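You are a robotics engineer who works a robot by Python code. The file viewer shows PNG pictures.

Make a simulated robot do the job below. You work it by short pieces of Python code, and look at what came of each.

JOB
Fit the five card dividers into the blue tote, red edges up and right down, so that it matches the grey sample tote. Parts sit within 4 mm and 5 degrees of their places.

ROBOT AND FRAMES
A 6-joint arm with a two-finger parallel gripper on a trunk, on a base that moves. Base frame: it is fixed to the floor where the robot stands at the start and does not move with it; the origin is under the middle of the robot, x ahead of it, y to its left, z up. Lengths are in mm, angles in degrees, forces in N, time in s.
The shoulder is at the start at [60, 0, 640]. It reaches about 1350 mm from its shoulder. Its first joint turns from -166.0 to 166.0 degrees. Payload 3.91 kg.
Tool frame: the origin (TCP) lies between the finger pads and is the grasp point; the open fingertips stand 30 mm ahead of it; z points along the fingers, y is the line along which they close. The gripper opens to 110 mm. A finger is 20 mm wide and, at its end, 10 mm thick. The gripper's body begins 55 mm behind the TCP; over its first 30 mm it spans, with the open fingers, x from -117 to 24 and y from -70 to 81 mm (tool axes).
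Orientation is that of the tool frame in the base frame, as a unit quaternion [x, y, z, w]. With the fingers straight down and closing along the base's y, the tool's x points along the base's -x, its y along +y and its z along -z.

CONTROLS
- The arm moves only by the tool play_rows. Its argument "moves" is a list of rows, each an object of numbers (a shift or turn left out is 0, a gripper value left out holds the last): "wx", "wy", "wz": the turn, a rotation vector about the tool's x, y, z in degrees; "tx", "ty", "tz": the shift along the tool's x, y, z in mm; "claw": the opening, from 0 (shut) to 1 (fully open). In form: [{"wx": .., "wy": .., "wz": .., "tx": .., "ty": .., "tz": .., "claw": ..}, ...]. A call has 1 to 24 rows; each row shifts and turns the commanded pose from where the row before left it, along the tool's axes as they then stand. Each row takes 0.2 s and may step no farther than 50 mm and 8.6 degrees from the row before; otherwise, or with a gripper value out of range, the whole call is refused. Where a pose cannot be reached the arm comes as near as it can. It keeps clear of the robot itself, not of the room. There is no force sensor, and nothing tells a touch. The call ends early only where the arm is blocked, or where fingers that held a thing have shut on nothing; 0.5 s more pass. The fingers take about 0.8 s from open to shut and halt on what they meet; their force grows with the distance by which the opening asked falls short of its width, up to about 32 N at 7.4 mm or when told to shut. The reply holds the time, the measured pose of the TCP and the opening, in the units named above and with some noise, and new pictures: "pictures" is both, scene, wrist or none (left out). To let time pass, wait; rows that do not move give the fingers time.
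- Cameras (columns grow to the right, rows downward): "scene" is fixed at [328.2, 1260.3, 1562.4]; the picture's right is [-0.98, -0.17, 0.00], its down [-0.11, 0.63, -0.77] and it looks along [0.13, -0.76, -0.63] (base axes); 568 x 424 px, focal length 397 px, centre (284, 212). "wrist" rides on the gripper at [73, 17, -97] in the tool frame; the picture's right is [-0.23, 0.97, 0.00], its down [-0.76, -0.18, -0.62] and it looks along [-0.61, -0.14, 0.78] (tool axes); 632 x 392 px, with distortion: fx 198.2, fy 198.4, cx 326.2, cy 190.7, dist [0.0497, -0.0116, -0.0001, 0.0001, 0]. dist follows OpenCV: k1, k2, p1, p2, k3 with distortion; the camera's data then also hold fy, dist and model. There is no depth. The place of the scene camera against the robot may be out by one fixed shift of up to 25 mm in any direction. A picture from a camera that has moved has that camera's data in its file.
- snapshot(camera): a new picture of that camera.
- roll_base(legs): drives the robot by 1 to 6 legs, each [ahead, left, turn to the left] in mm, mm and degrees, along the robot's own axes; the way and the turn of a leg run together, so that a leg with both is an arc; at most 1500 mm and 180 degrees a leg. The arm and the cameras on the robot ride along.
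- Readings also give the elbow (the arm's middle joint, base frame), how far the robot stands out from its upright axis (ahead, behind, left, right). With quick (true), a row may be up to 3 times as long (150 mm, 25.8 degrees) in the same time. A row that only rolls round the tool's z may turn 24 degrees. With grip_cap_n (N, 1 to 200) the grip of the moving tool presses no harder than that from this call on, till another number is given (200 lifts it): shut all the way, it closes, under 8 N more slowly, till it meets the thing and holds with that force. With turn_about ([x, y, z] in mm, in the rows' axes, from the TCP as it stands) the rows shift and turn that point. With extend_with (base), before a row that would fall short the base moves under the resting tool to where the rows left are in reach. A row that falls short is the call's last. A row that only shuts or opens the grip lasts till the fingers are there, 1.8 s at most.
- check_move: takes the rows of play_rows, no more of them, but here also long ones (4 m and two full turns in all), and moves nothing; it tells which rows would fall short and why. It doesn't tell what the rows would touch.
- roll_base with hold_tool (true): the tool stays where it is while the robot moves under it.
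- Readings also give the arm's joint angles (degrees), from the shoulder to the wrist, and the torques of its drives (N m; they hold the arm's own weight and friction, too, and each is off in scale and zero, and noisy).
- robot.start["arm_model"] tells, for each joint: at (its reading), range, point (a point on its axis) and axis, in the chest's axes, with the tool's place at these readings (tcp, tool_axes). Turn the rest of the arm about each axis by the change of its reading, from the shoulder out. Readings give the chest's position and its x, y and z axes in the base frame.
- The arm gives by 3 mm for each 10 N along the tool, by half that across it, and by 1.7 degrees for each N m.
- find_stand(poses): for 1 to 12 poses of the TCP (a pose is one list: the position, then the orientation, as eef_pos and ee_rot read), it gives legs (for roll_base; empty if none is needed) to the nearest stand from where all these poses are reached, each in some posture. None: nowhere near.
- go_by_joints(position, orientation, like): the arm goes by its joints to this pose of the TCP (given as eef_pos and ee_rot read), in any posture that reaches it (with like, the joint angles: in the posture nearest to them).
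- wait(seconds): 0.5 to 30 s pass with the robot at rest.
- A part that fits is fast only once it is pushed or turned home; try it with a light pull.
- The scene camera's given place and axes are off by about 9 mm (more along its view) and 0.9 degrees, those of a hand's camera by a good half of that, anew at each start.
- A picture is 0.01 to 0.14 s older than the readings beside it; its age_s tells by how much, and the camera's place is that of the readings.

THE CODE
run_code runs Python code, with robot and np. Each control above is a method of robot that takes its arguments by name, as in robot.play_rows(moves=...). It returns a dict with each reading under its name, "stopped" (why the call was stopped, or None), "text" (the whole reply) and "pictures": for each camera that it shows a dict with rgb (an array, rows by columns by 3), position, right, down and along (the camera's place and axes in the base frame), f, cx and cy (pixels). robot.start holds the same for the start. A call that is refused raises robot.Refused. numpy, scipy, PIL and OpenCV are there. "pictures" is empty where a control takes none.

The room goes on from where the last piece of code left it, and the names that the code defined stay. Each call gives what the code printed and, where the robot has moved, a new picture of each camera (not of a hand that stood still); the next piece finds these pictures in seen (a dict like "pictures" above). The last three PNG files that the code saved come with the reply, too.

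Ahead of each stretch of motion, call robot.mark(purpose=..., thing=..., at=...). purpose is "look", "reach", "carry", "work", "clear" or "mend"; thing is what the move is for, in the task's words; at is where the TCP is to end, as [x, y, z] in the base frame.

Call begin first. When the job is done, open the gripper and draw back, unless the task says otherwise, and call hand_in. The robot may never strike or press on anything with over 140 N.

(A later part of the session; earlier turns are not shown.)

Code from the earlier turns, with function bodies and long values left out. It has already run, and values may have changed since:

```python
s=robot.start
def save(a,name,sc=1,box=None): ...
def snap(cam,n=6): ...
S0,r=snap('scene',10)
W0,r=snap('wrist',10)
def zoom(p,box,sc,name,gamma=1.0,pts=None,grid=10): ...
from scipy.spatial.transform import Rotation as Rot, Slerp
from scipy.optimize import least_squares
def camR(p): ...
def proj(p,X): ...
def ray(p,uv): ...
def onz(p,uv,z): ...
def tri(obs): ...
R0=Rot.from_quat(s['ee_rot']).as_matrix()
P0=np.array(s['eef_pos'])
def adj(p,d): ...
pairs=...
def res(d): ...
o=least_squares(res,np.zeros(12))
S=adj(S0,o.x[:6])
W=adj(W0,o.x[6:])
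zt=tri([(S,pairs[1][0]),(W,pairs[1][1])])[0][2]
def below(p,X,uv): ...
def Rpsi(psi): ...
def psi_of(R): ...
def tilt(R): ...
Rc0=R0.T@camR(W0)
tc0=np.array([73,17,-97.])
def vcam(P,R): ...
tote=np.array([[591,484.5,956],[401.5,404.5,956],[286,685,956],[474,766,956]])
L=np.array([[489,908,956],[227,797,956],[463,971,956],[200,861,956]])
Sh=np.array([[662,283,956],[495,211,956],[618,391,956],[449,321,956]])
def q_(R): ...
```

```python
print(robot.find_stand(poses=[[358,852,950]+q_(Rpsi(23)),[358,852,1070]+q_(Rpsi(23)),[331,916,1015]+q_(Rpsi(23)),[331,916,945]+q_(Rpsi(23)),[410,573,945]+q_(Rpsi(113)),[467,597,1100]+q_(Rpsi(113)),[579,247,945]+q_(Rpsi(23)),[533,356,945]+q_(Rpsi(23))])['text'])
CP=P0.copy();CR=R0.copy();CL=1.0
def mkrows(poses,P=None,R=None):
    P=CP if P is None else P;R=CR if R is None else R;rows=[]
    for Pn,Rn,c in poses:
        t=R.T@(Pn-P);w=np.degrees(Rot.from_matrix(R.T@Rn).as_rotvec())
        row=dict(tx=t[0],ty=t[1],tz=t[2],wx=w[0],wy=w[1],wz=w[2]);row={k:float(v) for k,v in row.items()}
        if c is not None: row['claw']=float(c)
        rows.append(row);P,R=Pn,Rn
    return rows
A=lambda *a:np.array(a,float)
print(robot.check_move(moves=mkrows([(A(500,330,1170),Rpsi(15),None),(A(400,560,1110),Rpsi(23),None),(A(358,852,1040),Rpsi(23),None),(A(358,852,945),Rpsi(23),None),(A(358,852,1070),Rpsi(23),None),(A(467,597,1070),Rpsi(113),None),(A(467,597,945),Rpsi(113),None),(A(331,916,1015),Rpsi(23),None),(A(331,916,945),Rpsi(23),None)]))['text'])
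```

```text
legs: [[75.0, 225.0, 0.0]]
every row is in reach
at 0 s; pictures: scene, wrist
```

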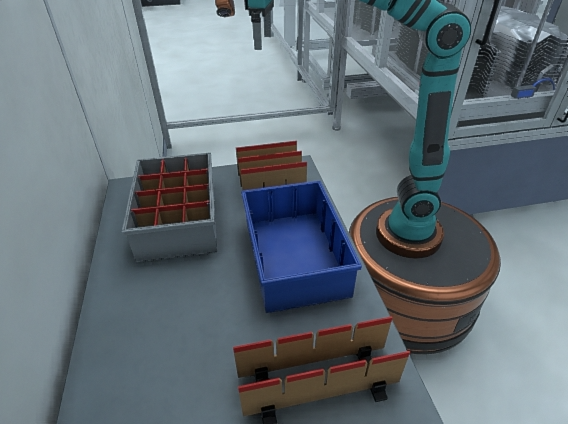

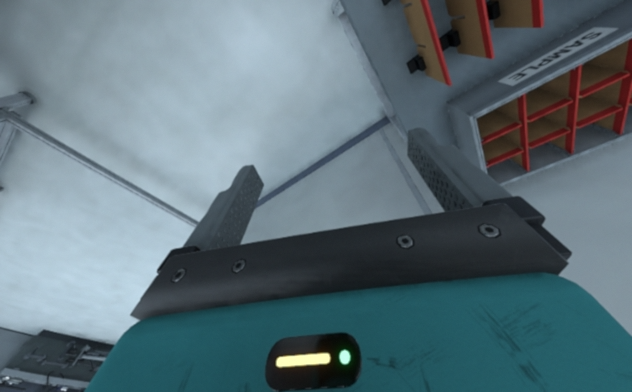

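```python
from scipy.interpolate import PchipInterpolator
FR=[dict(name='f0',W=W0,S=S0,P=P0,R=R0,CP=P0.copy(),CR=R0.copy(),g=110.1,r=s)]
def path(wps,step=40,astep=7,claw=None,nmin=1,ease=True):
    Ps=np.array([CP]+[w[0] for w in wps]);Rs=[CR]+[w[1] for w in wps]
    rv=[np.zeros(3)]
    for R in Rs[1:]: rv.append(np.degrees(Rot.from_matrix(CR.T@R).as_rotvec()))
    rv=np.array(rv)
    d=np.maximum(np.linalg.norm(np.diff(Ps,axis=0),axis=1)/step,np.linalg.norm(np.diff(rv,axis=0),axis=1)/astep)+1e-6
    t=np.r_[0,np.cumsum(d)];f=PchipInterpolator(t,np.c_[Ps,rv])
    n=max(nmin,int(np.ceil(t[-1]+(1 if ease and t[-1]>1 else 0))))
    while True:
        w=np.ones(n)
        if ease and n>2: w[0]=w[-1]=.5
        v=f(np.r_[0,np.cumsum(w)]/w.sum()*t[-1]);dv=np.diff(v,axis=0)
        if np.linalg.norm(dv[:,:3],axis=1).max()<49 and np.linalg.norm(dv[:,3:],axis=1).max()<8.4:break
        n+=1
    return [(x[:3],CR@Rot.from_rotvec(np.radians(x[3:])).as_matrix(),claw) for x in v[1:]]
LOG=[]
def play(poses,**kw):
    global CP,CR
    for i in range(0,len(poses),24):
        ch=poses[i:i+24]
        r=robot.play_rows(moves=mkrows(ch),**kw)
        CP,CR=ch[-1][0].copy(),ch[-1][1].copy()
        if r['stopped']: print('STOPPED',r['text']);break
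    P=np.array(r['eef_pos']);R=Rot.from_quat(r['ee_rot']).as_matrix()
    LOG.append((CP.copy(),CR.copy(),r))
    print('t',r['clock'],'cmd',CP,'meas-cmd(tool)',CR.T@(P-CP),'rot',np.degrees(Rot.from_matrix(CR.T@R).as_rotvec()),'grip',r['grip_width'],'tq',r['joint torques'])
    return r
def frame(r,name,n=5):
    f=dict(name=name,W=snap('wrist',n)[0],S=snap('scene',n)[0],P=np.array(r['eef_pos']),R=Rot.from_quat(r['ee_rot']).as_matrix(),CP=CP.copy(),CR=CR.copy(),g=r['grip_width'],r=r)
    FR.append(f)
    print(name,len(FR)-1,'cam in cmd tool',CR.T@(f['W']['position']-CP),np.degrees(Rot.from_matrix(CR.T@camR(f['W'])@Rc0.T).as_rotvec()),'in meas tool',f['R'].T@(f['W']['position']-f['P']))
    return f
robot.mark(purpose='reach',thing='first long card divider',at=[358,852,948])
r=play(path([(A(490,345,1160),Rpsi(13))]))
f=frame(r,'f1');zoom(f['W'],(0,0,632,270),3,'a.png',.7,grid=20)
r=play(path([(A(405,565,1115),Rpsi(21))]))
f=frame(r,'f2');zoom(f['W'],(0,0,632,270),3,'b.png',.7,grid=20)
```

```text
t 3.1 cmd [ 490.  345. 1160.] meas-cmd(tool) [ 1.4  -1.63 -1.  ] rot [0.1  0.13 0.26] grip 110.1 tq [1.84, -20.94, 1.57, -20.21, 0.29, -0.01, -0.32]
f1 1 cam in cmd tool [ 73.67  16.08 -98.6 ] [-0.1   0.02  0.29] in meas tool [ 72.56  17.22 -97.47]
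t 5.2 cmd [ 405.  565. 1115.] meas-cmd(tool) [ 2.68 -1.11 -0.3 ] rot [ 0.27 -0.18  0.38] grip 110.1 tq [0.73, -31.46, 1.59, -19.97, 0.35, -0.23, -0.4]
f2 2 cam in cmd tool [ 73.88  17.65 -96.9 ] [0.11 0.02 0.24] in meas tool [ 71.02  17.84 -96.91]
at 5 s; pictures: scene, wrist, a.png, b.png
```

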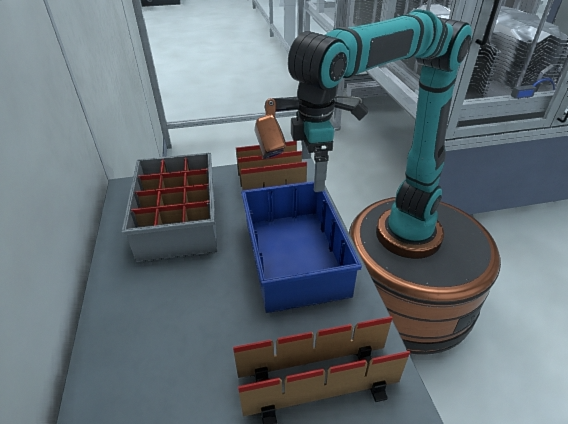

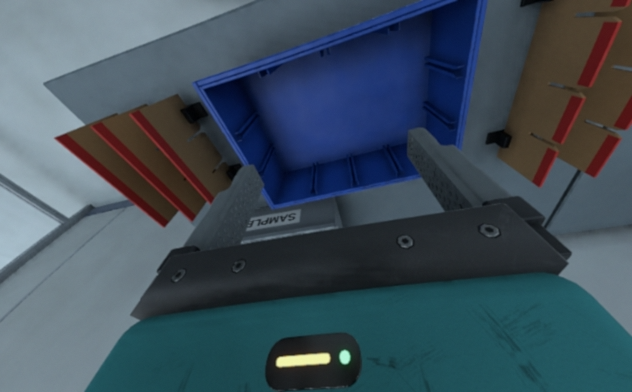

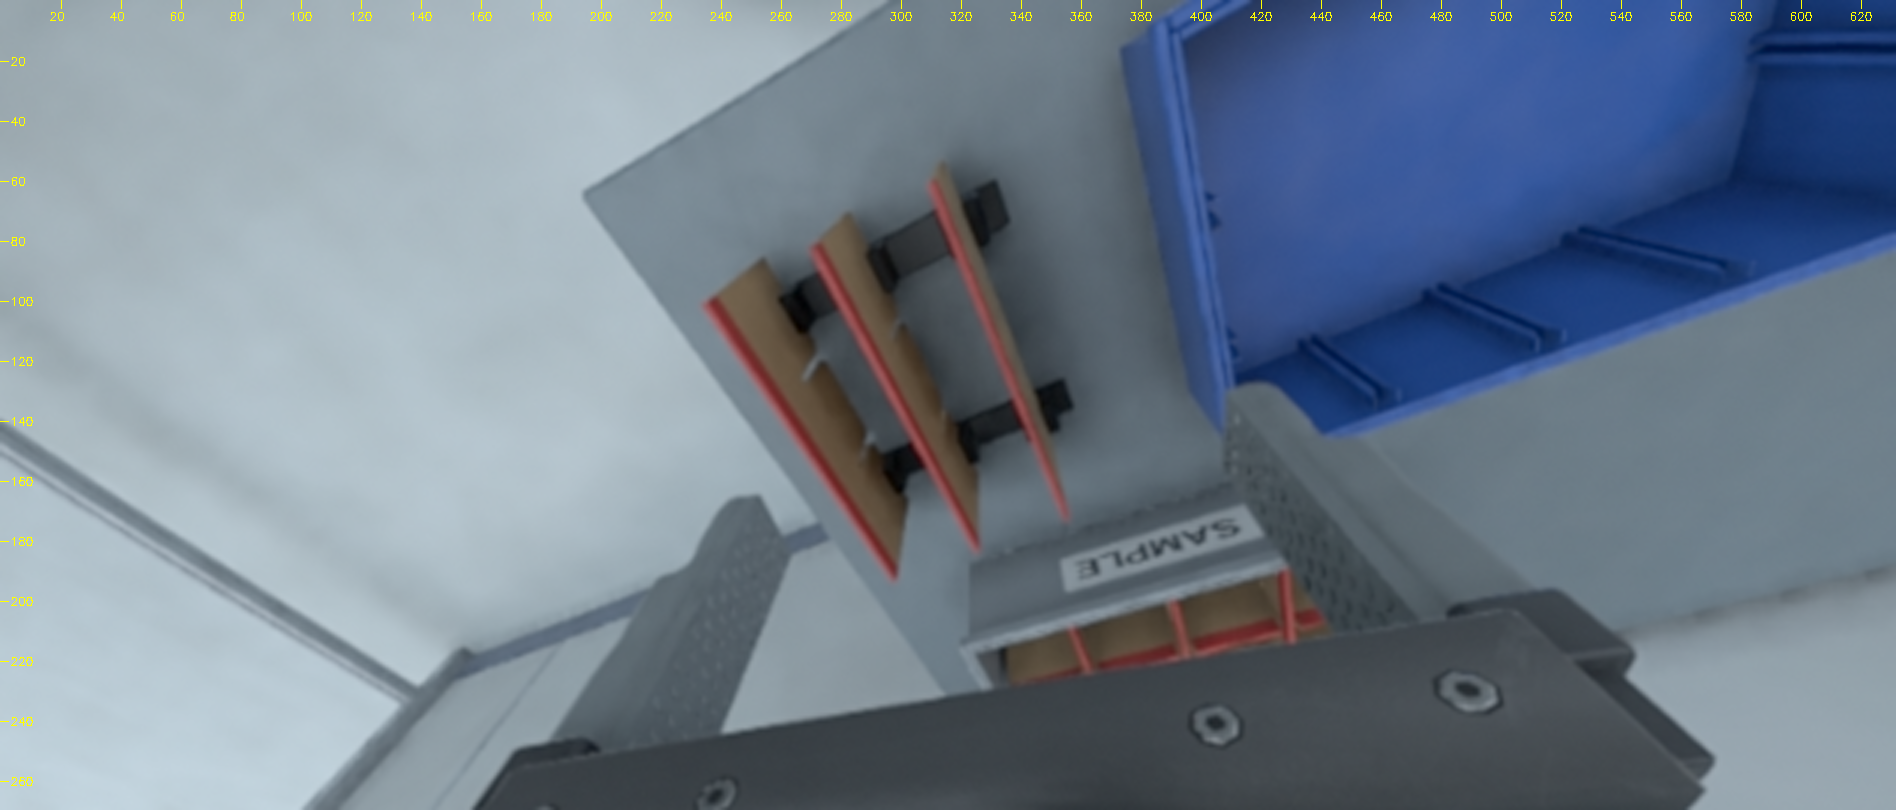

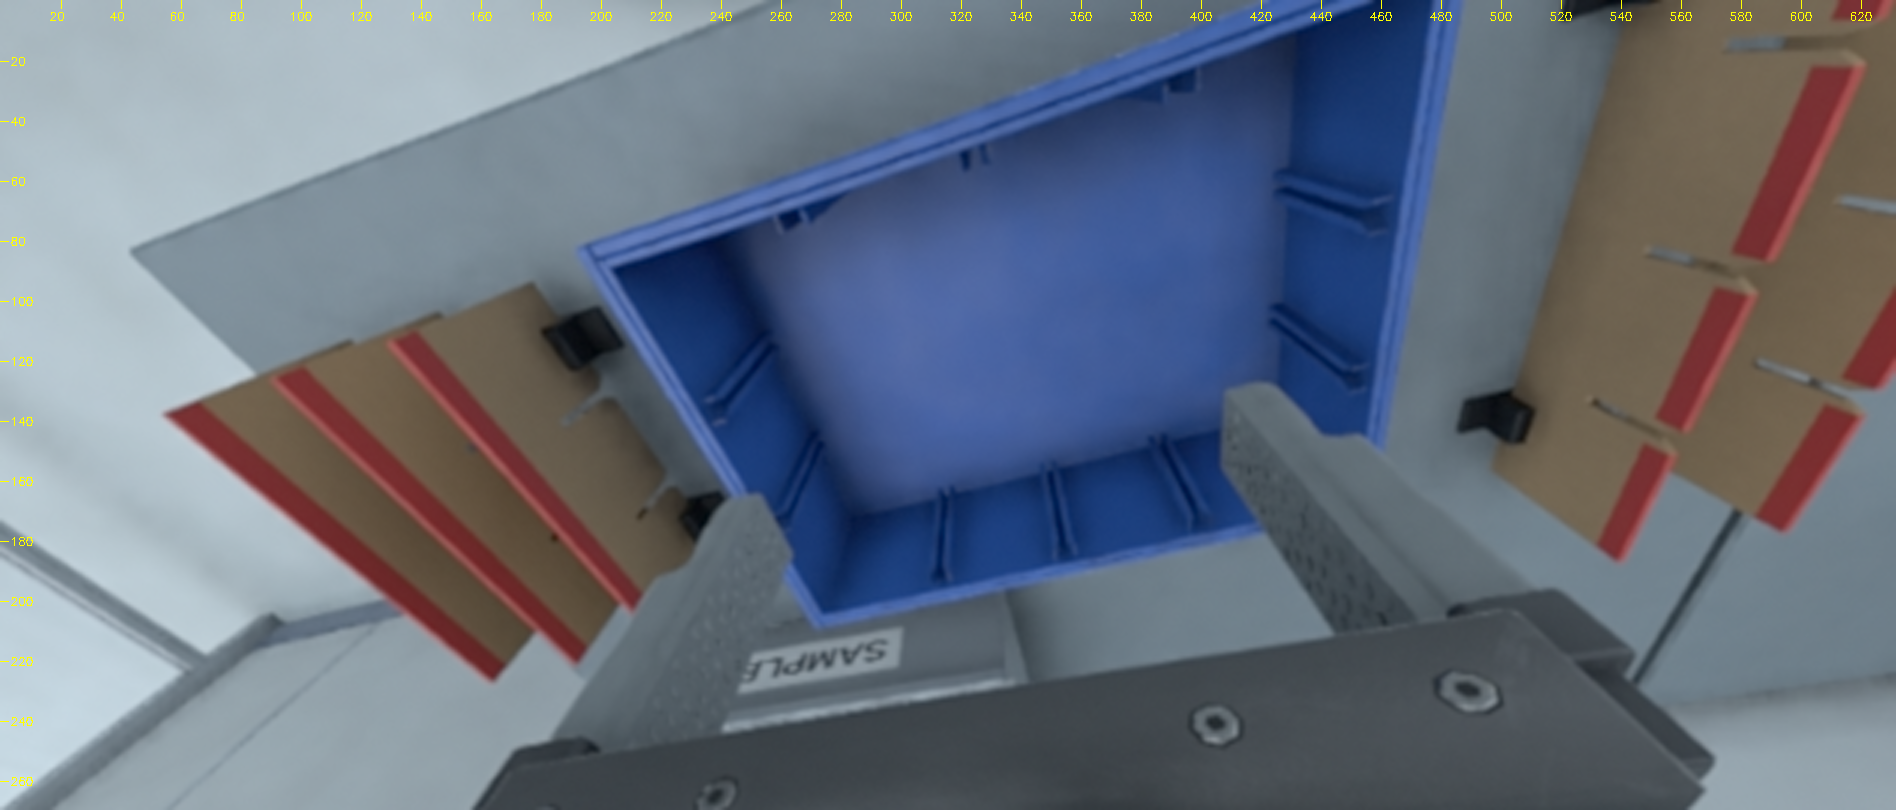

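```python
f=FR[2]
zoom(f['W'],(370,0,500,145),10,'a.png',.6)
zoom(f['W'],(185,40,345,215),8,'b.png',.6)
zoom(FR[1]['W'],(420,0,632,150),8,'c.png',.6)
print(seen['wrist']['position'],f['W']['position'],[q['position'] for q in f['W']['all']])
```

```text
[ 329.7  555.  1211.9] [ 329.7  555.  1211.9] [array([ 329.7,  555. , 1211.9]), array([ 329.7,  555. , 1211.9]), array([ 329.7,  555. , 1211.9]), array([ 329.7,  555. , 1211.9]), array([ 329.7,  555. , 1211.9])]
at 5 s; pictures: a.png, b.png, c.png
```

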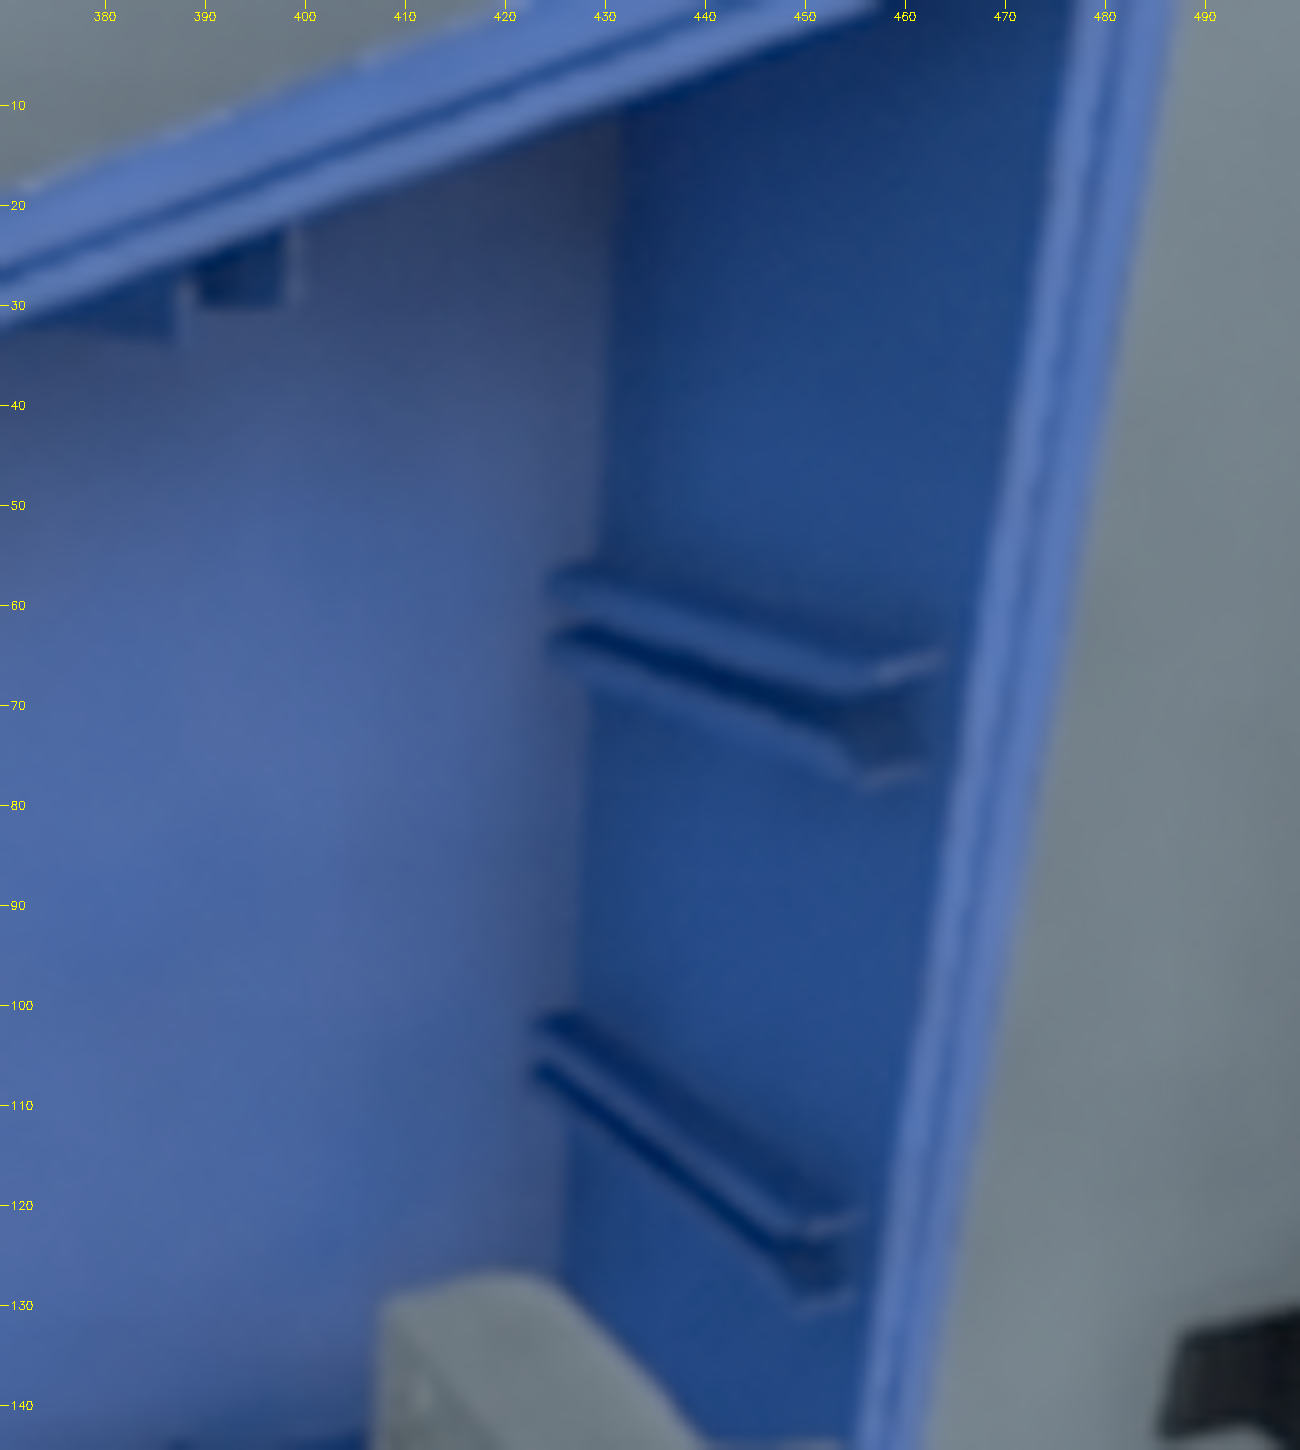

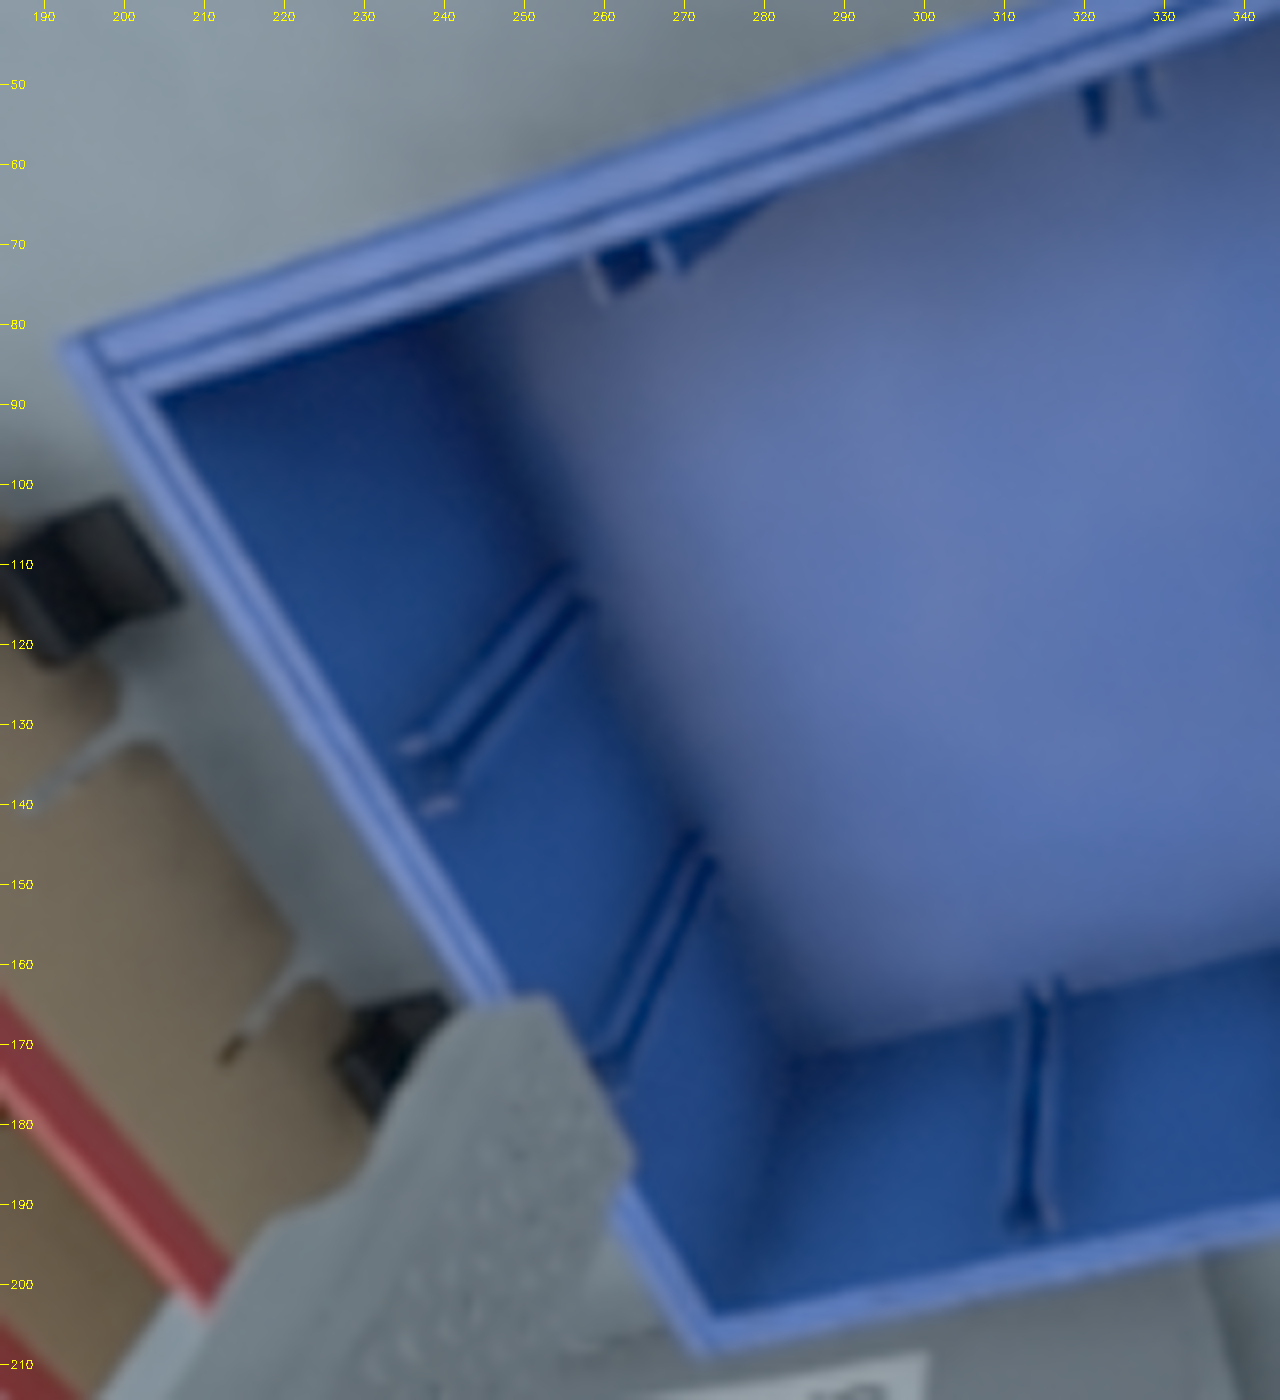

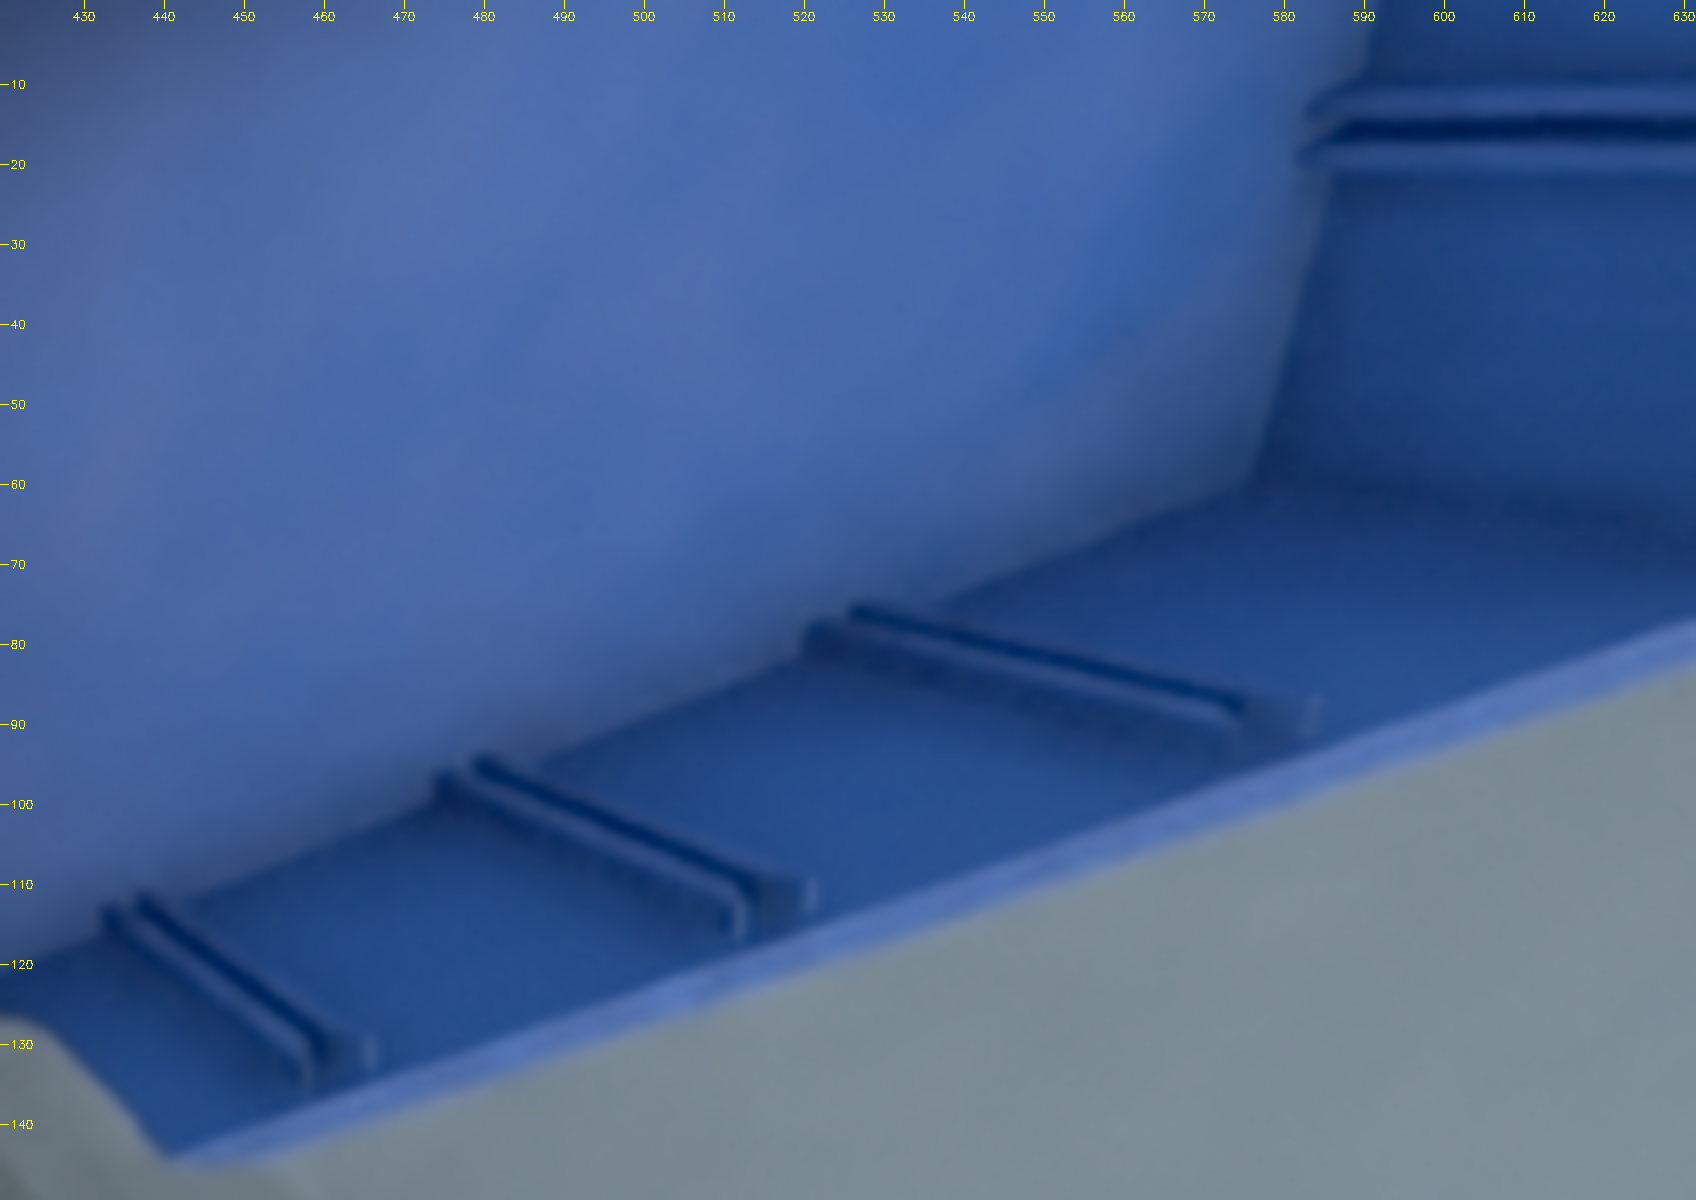

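```python
r=play(path([(A(372,760,1085),Rpsi(23))],claw=30/110))
f=frame(r,'f3');zoom(f['W'],(0,0,632,270),3,'a.png',.7,grid=20)
r=play(path([(A(358,852,1020),Rpsi(23))]))
f=frame(r,'f4');zoom(f['W'],(0,0,632,270),3,'b.png',.7,grid=20)
```

```text
t 7.2 cmd [ 372.  760. 1085.] meas-cmd(tool) [ 1.13 -0.61  1.2 ] rot [0.2  0.16 0.27] grip 29.8 tq [0.98, -47.13, 1.66, -20.42, 0.3, -0.14, -0.34]
f3 3 cam in cmd tool [ 71.69  17.18 -97.  ] [0.08 0.17 0.35] in meas tool [ 70.91  17.11 -98.07]
t 8.5 cmd [ 358.  852. 1020.] meas-cmd(tool) [ 2.29 -2.07  0.8 ] rot [0.2  0.16 0.27] grip 29.8 tq [1.75, -54.81, 1.39, -19.96, 0.39, -0.23, -0.36]
f4 4 cam in cmd tool [ 73.61  14.95 -95.3 ] [0.11 0.11 0.24] in meas tool [ 71.66  16.35 -95.96]
at 8 s; pictures: scene, wrist, a.png, b.png
```

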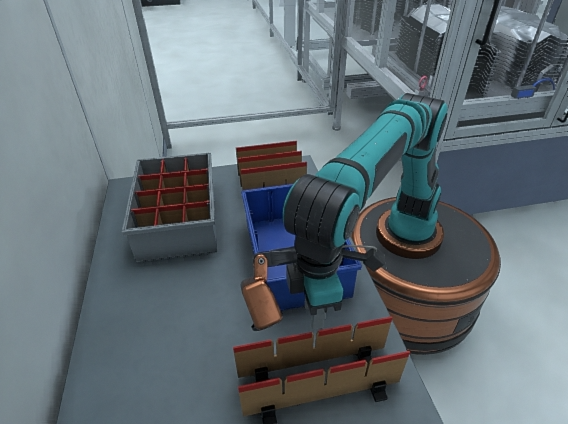

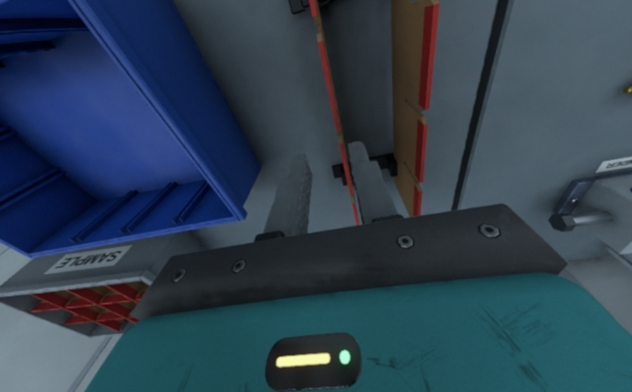

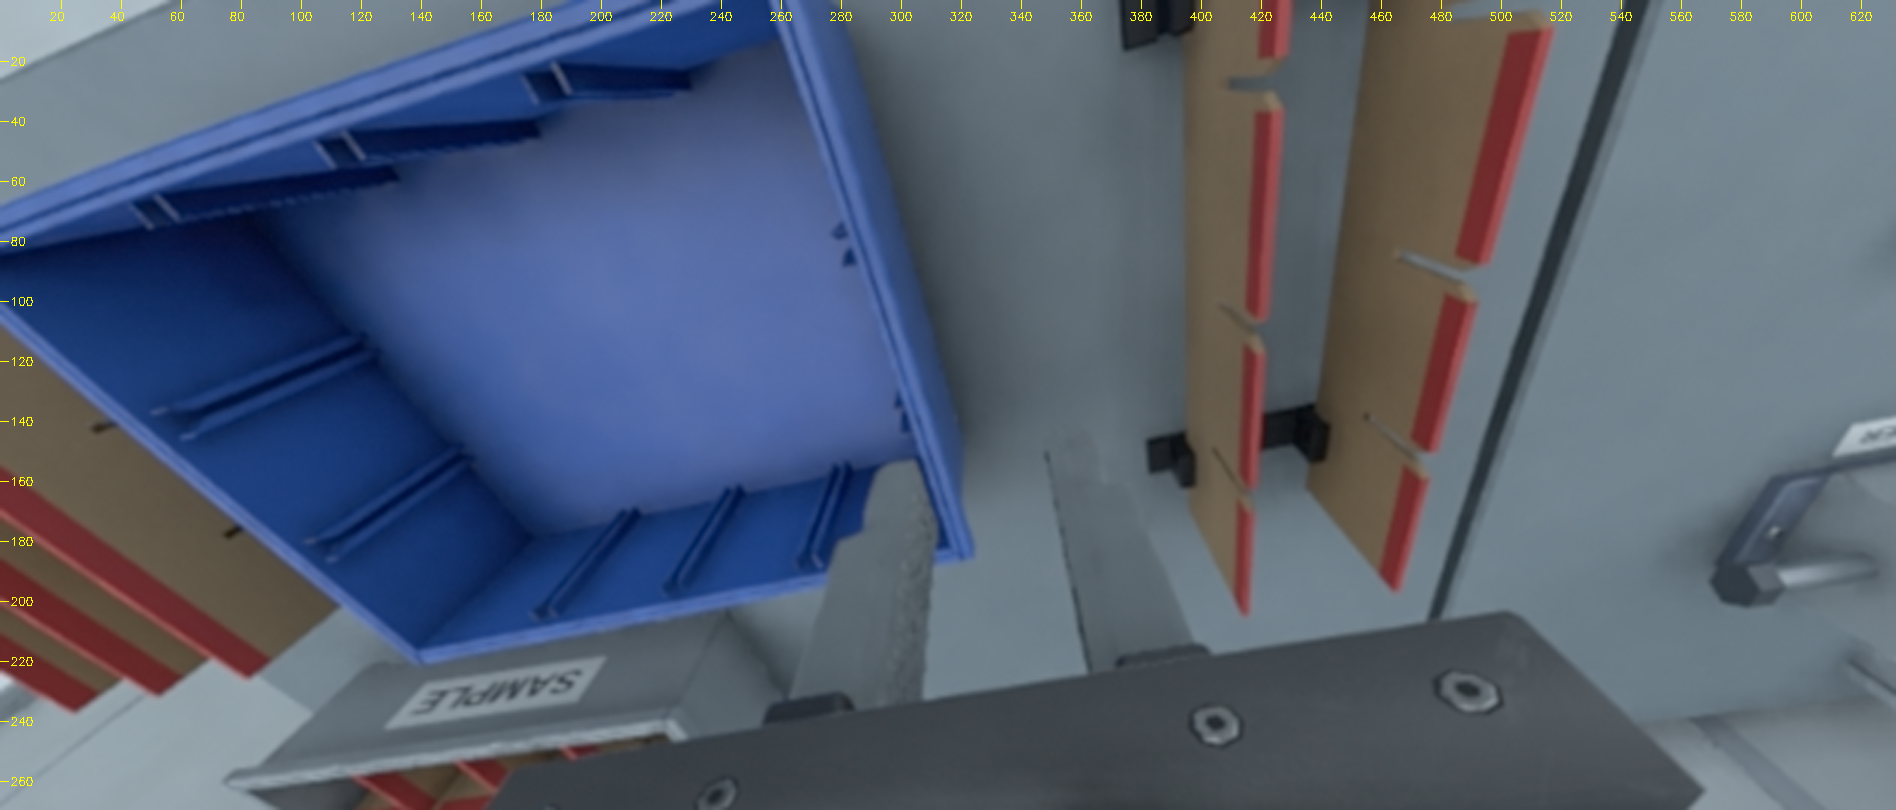

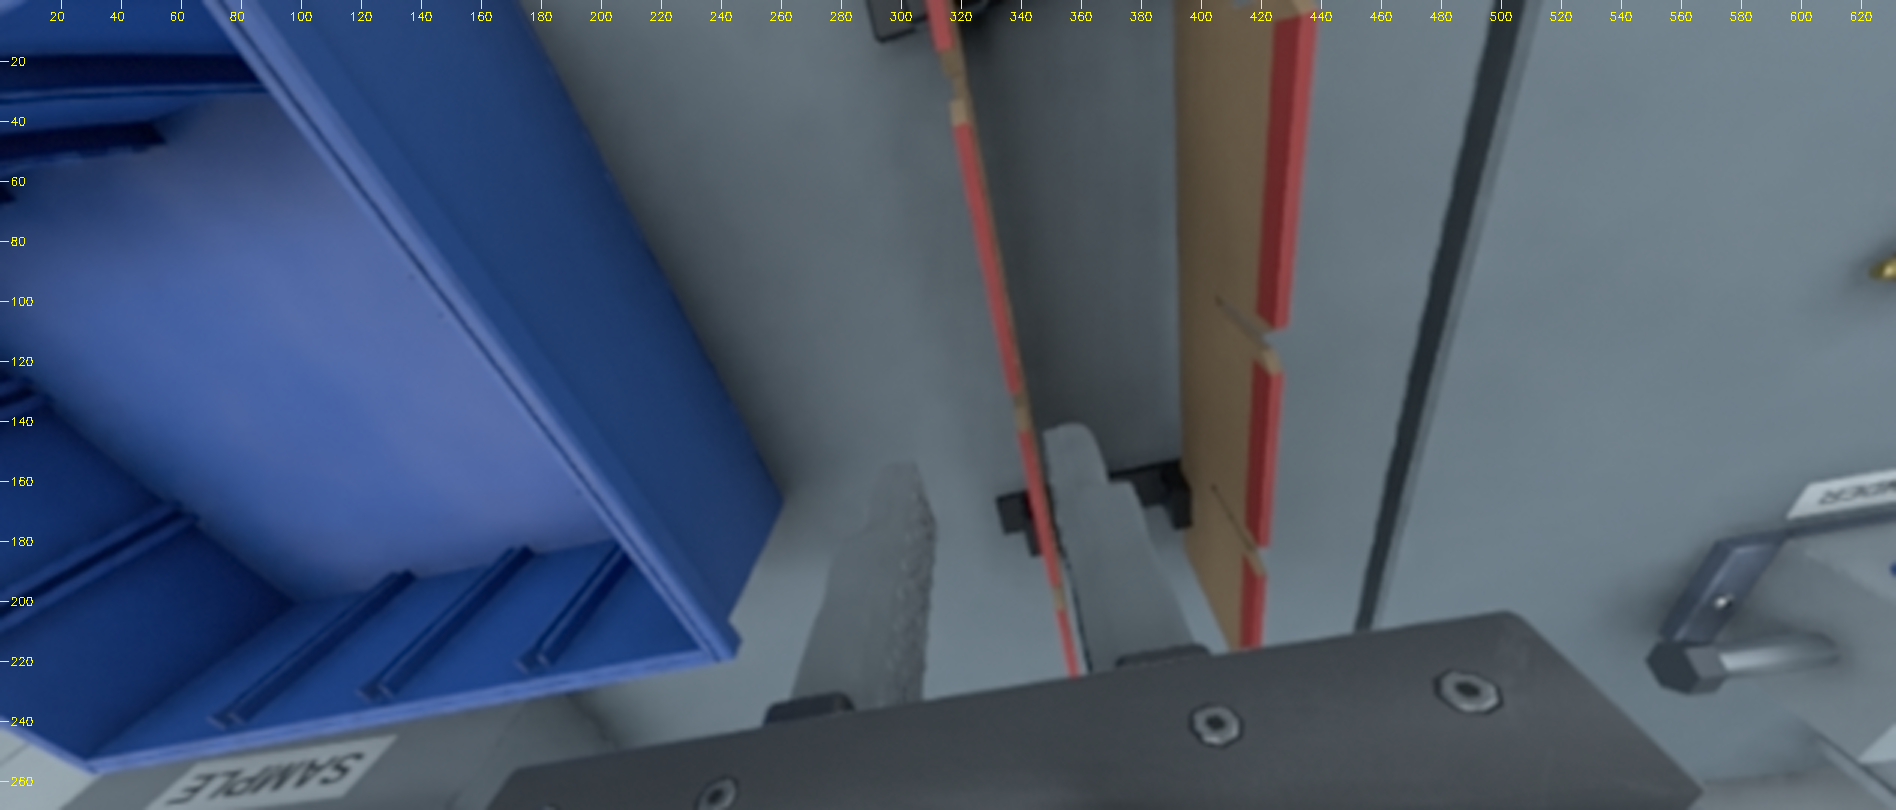

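```python
def rv(d): return Rot.from_rotvec(np.radians(d)).as_matrix()
def Rz(a):
    c,s_=np.cos(np.radians(a)),np.sin(np.radians(a));return np.array([[c,-s_,0],[s_,c,0],[0,0,1]])
def dR(Ra,Rb): return np.degrees(Rot.from_matrix(Ra.T@Rb).as_rotvec())
# nominal hand-eye from mean of readings
Rcn=Rot.from_matrix([f['R'].T@camR(f['W']) for f in FR]).mean().as_matrix()
X=dict(he=A(.4,-1.7,1.6,0,0,0),sc=o.x[:6].copy(),G=np.zeros(6),
  tote=A(438,585,23),td=A(93,143,956,102,152,955),zt=A(855),
  dd=A(142,92,956,2,12,71.5,6.5), # halfL, halfS, ztop, half thick, band, slot pitch, half gap
  L1=A(354,863,23,0),L2=A(327,926,23,0),s1=A(533.6,356,23,0),s2=A(556,302.6,23,0),s3=A(579,247,23,0))
for i in range(len(FR)): X['f%d'%i]=np.zeros(6)
def cmdpose(X,P,R):
    G=rv(X['G'][3:]);c=A(440,590,1000);return G@(P-c)+c+X['G'][:3],G@R
def tool(X,i):
    f=FR[i];P,R=cmdpose(X,f['CP'],f['CR']);d=X['f%d'%i];return P+R@d[:3],R@rv(d[3:])
def cam(X,k):
    if k[0]=='S': return adj(FR[k[1]]['S'],X['sc'])
    P,R=tool(X,k[1]);q=dict(FR[k[1]]['W']);q['position']=P+R@(tc0+X['he'][:3]);q['right'],q['down'],q['along']=(R@rv(X['he'][3:])@Rcn).T;return q
def Tt(X,p,key='tote'): return np.asarray(p,float)@Rz(X[key][2]).T+A(*X[key][:2],0)
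def dpose(X,n):
    d=X[n];return A(d[0],d[1],X['dd'][2]),Rz(d[2])@rv([d[3],0,0])
def Td(X,n,p):
    P,R=dpose(X,n);return np.asarray(p,float)@R.T+P
def hl(X,n): return X['dd'][0 if n[0]=='L' else 1]
ti=lambda a,b:(lambda X:Tt(X,[a*X['td'][0],b*X['td'][1],X['td'][2]]))
to=lambda a,b:(lambda X:Tt(X,[a*X['td'][3],b*X['td'][4],X['td'][5]]))
de=lambda n,a:(lambda X:Td(X,n,[a*hl(X,n),0,0]))
ds=lambda n,k,a:(lambda X:Td(X,n,[k*X['dd'][5]+a*X['dd'][6],0,0]))
S_=('S',0);w=lambda i:('W',i)
PT=[(S_,ti(1,-1),(245.3,191.7)),(S_,ti(-1,-1),(317,182.5)),(S_,ti(-1,1),(355.3,263.5)),(S_,ti(1,1),(264,279)),
(w(2),ti(-1,-1),(203.3,89)),(w(2),ti(1,-1),(273.7,204.3)),(w(1),ti(-1,-1),(393.3,12.5)),(w(3),ti(1,-1),(140,215.7)),(w(4),ti(1,-1),(29,252.5)),(w(4),ti(1,1),(233,215.8)),
(S_,to(1,-1),(241,190.5)),(S_,to(-1,-1),(320,180.3)),(S_,to(-1,1),(361,265.5)),(S_,to(1,1),(261,283)),
(w(2),to(-1,-1),(191.8,82)),(w(2),to(1,-1),(272,209)),(w(3),to(1,-1),(140,221)),(w(3),to(1,1),(324,185.3)),(w(4),to(1,-1),(31,257.5)),(w(4),to(1,1),(246,219))]
for k,n,a,b in [(S_,'s3',(296.2,140.3),(235.6,147.2)),(S_,'s2',(301.2,150.4),(237.6,158)),(S_,'s1',(306.4,161.4),(240.4,169)),(S_,'L1',(392,316),(232.7,347)),(S_,'L2',(410,350.5),(237.6,386.3)),
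 (w(0),'s3',None,(450.5,85)),(w(0),'s2',None,(493,58.2)),(w(0),'s1',None,(542,26.8)),
 (w(1),'s3',(235,101),(297.3,192.5)),(w(1),'s2',(271,81.5),(325,183)),(w(1),'s1',(310.5,59.5),(355,173)),
 (w(2),'s3',(55,137),(163.5,227)),(w(2),'s2',(91,125.5),(191.5,221)),(w(2),'s1',(129.5,113.5),(209.5,204)),
 (w(2),'L1',None,(539.5,186.5)),(w(3),'L1',None,(414.7,204.5)),(w(2),'L2',None,(594.5,176.7)),(w(3),'L2',None,(465.5,196.5))]:
    if a:PT.append((k,de(n,-1),a))
    PT.append((k,de(n,1),b))
for k,n,j,a,b in [(w(4),'L1',0,(337.8,130.5),(341,143.5)),(w(4),'L1',-1,(313.7,17),(319.7,41)),(w(4),'L1',1,(351.3,195),(353.3,202.7)),
  (w(3),'L1',-1,(426.3,18.7),(425,35.5)),(w(3),'L1',0,(420.5,106),(419.7,116)),(w(3),'L2',0,(494,87),(490,99.3)),(w(4),'L2',0,(426.5,108.3),(424.8,123.5)),(w(2),'L1',0,(590.5,86.5),(583.7,97))]:
    PT+=[(k,ds(n,j,-1),a),(k,ds(n,j,1),b)]
# fingertips in tool frame
FT=[(w(0),(-10,-55,30),(263.5,184.3)),(w(0),(10,-55,30),(252.6,164.2)),(w(0),(-10,55,30),(407,155)),(w(0),(10,55,30),(407.7,129.8)),
(S_,(-10,-55,30),(263.7,36.2)),(S_,(10,-55,30),(270.3,36.4)),(S_,(-10,62,30),(253.8,49.3)),(S_,(10,62,30),(261.3,49.5))]
def priors(X,frames=None):
    r=[X['he'][:3]/3.5,X['he'][3:]/.4,X['sc'][:3]/15,X['sc'][3:]/.6,X['G']/A(4,4,4,.3,.3,.3)]
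    for i in (range(len(FR)) if frames is None else frames):
        f=FR[i];P,R=tool(X,i);Rm=camR(f['W'])@Rcn.T;Pm=f['W']['position']-Rm@tc0
        r+=[X['f%d'%i]/A(.6,.6,.8,.12,.12,.12)/f.get('loose',1),(P-f['P'])/.9,dR(R,f['R'])/.15,(P-Pm)/.9,dR(R,Rm)/.15]
    return r
def solve(X,keys,fun,**kw):
    sizes=[len(X[k]) for k in keys];x0=np.concatenate([X[k] for k in keys])
    def un(x):
        Y=dict(X);j=0
        for k,n in zip(keys,sizes):Y[k]=x0[j:j+n]+x[j:j+n];j+=n
        return Y
    def jac(x):
        r0=fun(un(x));J=np.zeros((len(r0),len(x)))
        for j in range(len(x)):
            y=x.copy();y[j]+=1e-3;J[:,j]=(fun(un(y))-r0)/1e-3
        return J
    o=least_squares(lambda x:fun(un(x)),np.zeros(len(x0)),jac=jac,**kw)
    Y=un(o.x);sd=np.sqrt(np.diag(np.linalg.inv(o.jac.T@o.jac+1e-6*np.eye(len(x0)))));SD={};j=0
    for k,n in zip(keys,sizes):SD[k]=sd[j:j+n];j+=n
    return Y,SD,o
def fpt(X):
    C={k:cam(X,k) for k in set(p[0] for p in PT)}
    r=[(proj(C[k],g(X))-uv)/.5 for k,g,uv in PT]
    for k,t,uv in FT:
        P,R=tool(X,k[1]);r.append((proj(C[k],P+R@t)-uv)/.8)
    r+=priors(X);r+=[A(*[X[n][3] for n in('L1','L2','s1','s2','s3')]),X['dd'][3:5]-A(2,12)]
    return np.concatenate(r)
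X,SD,oo=solve(X,[k for k in X if k!='zt'],fpt,loss='soft_l1',max_nfev=30)
for k in SD:print(k,X[k],SD[k])
print(oo.cost,oo.fun[:2*len(PT)+16])
```

```text
he [-0.77 -2.48  0.38 -0.22 -0.26  0.28] [0.64 0.41 0.72 0.09 0.17 0.1 ]
sc [-0.46 -1.13 -3.42  0.57 -0.41  0.88] [3.11 1.69 3.64 0.17 0.22 0.11]
G [-0.25 -1.74 -0.1  -0.17  0.03 -0.12] [0.58 0.51 0.54 0.06 0.07 0.07]
tote [436.43 588.79  22.84] [0.78 0.7  0.13]
td [ 94.69 145.01 953.81 103.79 153.75 953.6 ] [0.39 0.55 1.02 0.42 0.51 1.1 ]
dd [144.22  92.89 953.38   2.    12.    72.32   5.87] [0.63 0.32 0.95 1.   1.   0.35 0.12]
L1 [354.23 858.95  23.02   0.  ] [0.81 0.73 0.17 1.  ]
L2 [326.4  923.11  22.95  -0.  ] [0.86 0.9  0.23 1.  ]
s1 [533.24 357.69  22.34  -0.  ] [0.93 0.8  0.33 1.  ]
s2 [556.9  303.13  22.52   0.  ] [0.94 0.8  0.29 1.  ]
s3 [580.36 247.85  22.58   0.  ] [1.05 0.89 0.33 1.  ]
f0 [-0.79  0.36  0.38 -0.04 -0.01 -0.09] [0.82 0.58 0.73 0.09 0.09 0.1 ]
f1 [ 0.01 -0.18 -0.4  -0.05 -0.    0.12] [0.49 0.46 0.64 0.09 0.09 0.1 ]
f2 [ 0.86  0.29 -0.23  0.03 -0.09  0.09] [0.54 0.49 0.53 0.08 0.1  0.09]
f3 [-0.51 -0.02 -0.23  0.06  0.02  0.19] [0.57 0.42 0.56 0.08 0.09 0.1 ]
f4 [ 0.65 -0.24  0.55  0.01  0.03  0.07] [0.66 0.47 0.64 0.08 0.09 0.09]
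80.42666957929136 [-0.89  0.89  0.3   0.07  0.31 -0.49  1.02 -0.94  0.42 -0.47  0.11 -0.52  0.38  0.2  -0.27  0.43 -0.27  0.46  2.26 -0.59 -0.31  0.32 -0.81 -0.1   0.31  0.44
 -0.59 -0.54 -0.56  0.39 -1.14 -0.99 -0.38 -0.9   0.6   0.26  1.   -0.17 -1.88  0.81  0.29  0.09 -0.93  0.09 -0.03  0.17  0.07 -0.26  0.28 -0.09  0.15  0.42
 -0.05 -0.1  -0.36  0.22 -0.59 -0.14  0.69  0.42  0.52  0.5   0.16 -0.32 -0.7  -0.51 -0.03 -1.39  0.43  0.61 -0.21  0.05  0.26  0.19 -0.23  0.72 -0.91 -0.99
 -0.29  0.57 -0.56 -0.25  0.31  0.35 -1.03 -0.28  0.39 -0.77 19.51 21.05  0.62  0.68  0.45  0.4  -0.    0.09 -1.32 -0.18  0.23  0.33 -0.92 -0.32  1.8  -0.68
 -0.29  0.04 -0.03 -0.56 -0.68 -0.06 -0.26 -0.34 -0.02  0.8  -0.31  0.03 -0.05  1.51 -0.19 -0.09  1.2  -0.44 -0.49  0.85  0.45 -0.19 -1.65 -0.35  1.56 -0.08
  0.9   0.52  0.03 -0.77 -0.27  1.25 -0.25 -0.44  0.28  0.14  0.08  0.27  0.88 -0.66  0.17 -0.46]
at 8 s; pictures: none, as the robot has not moved
```

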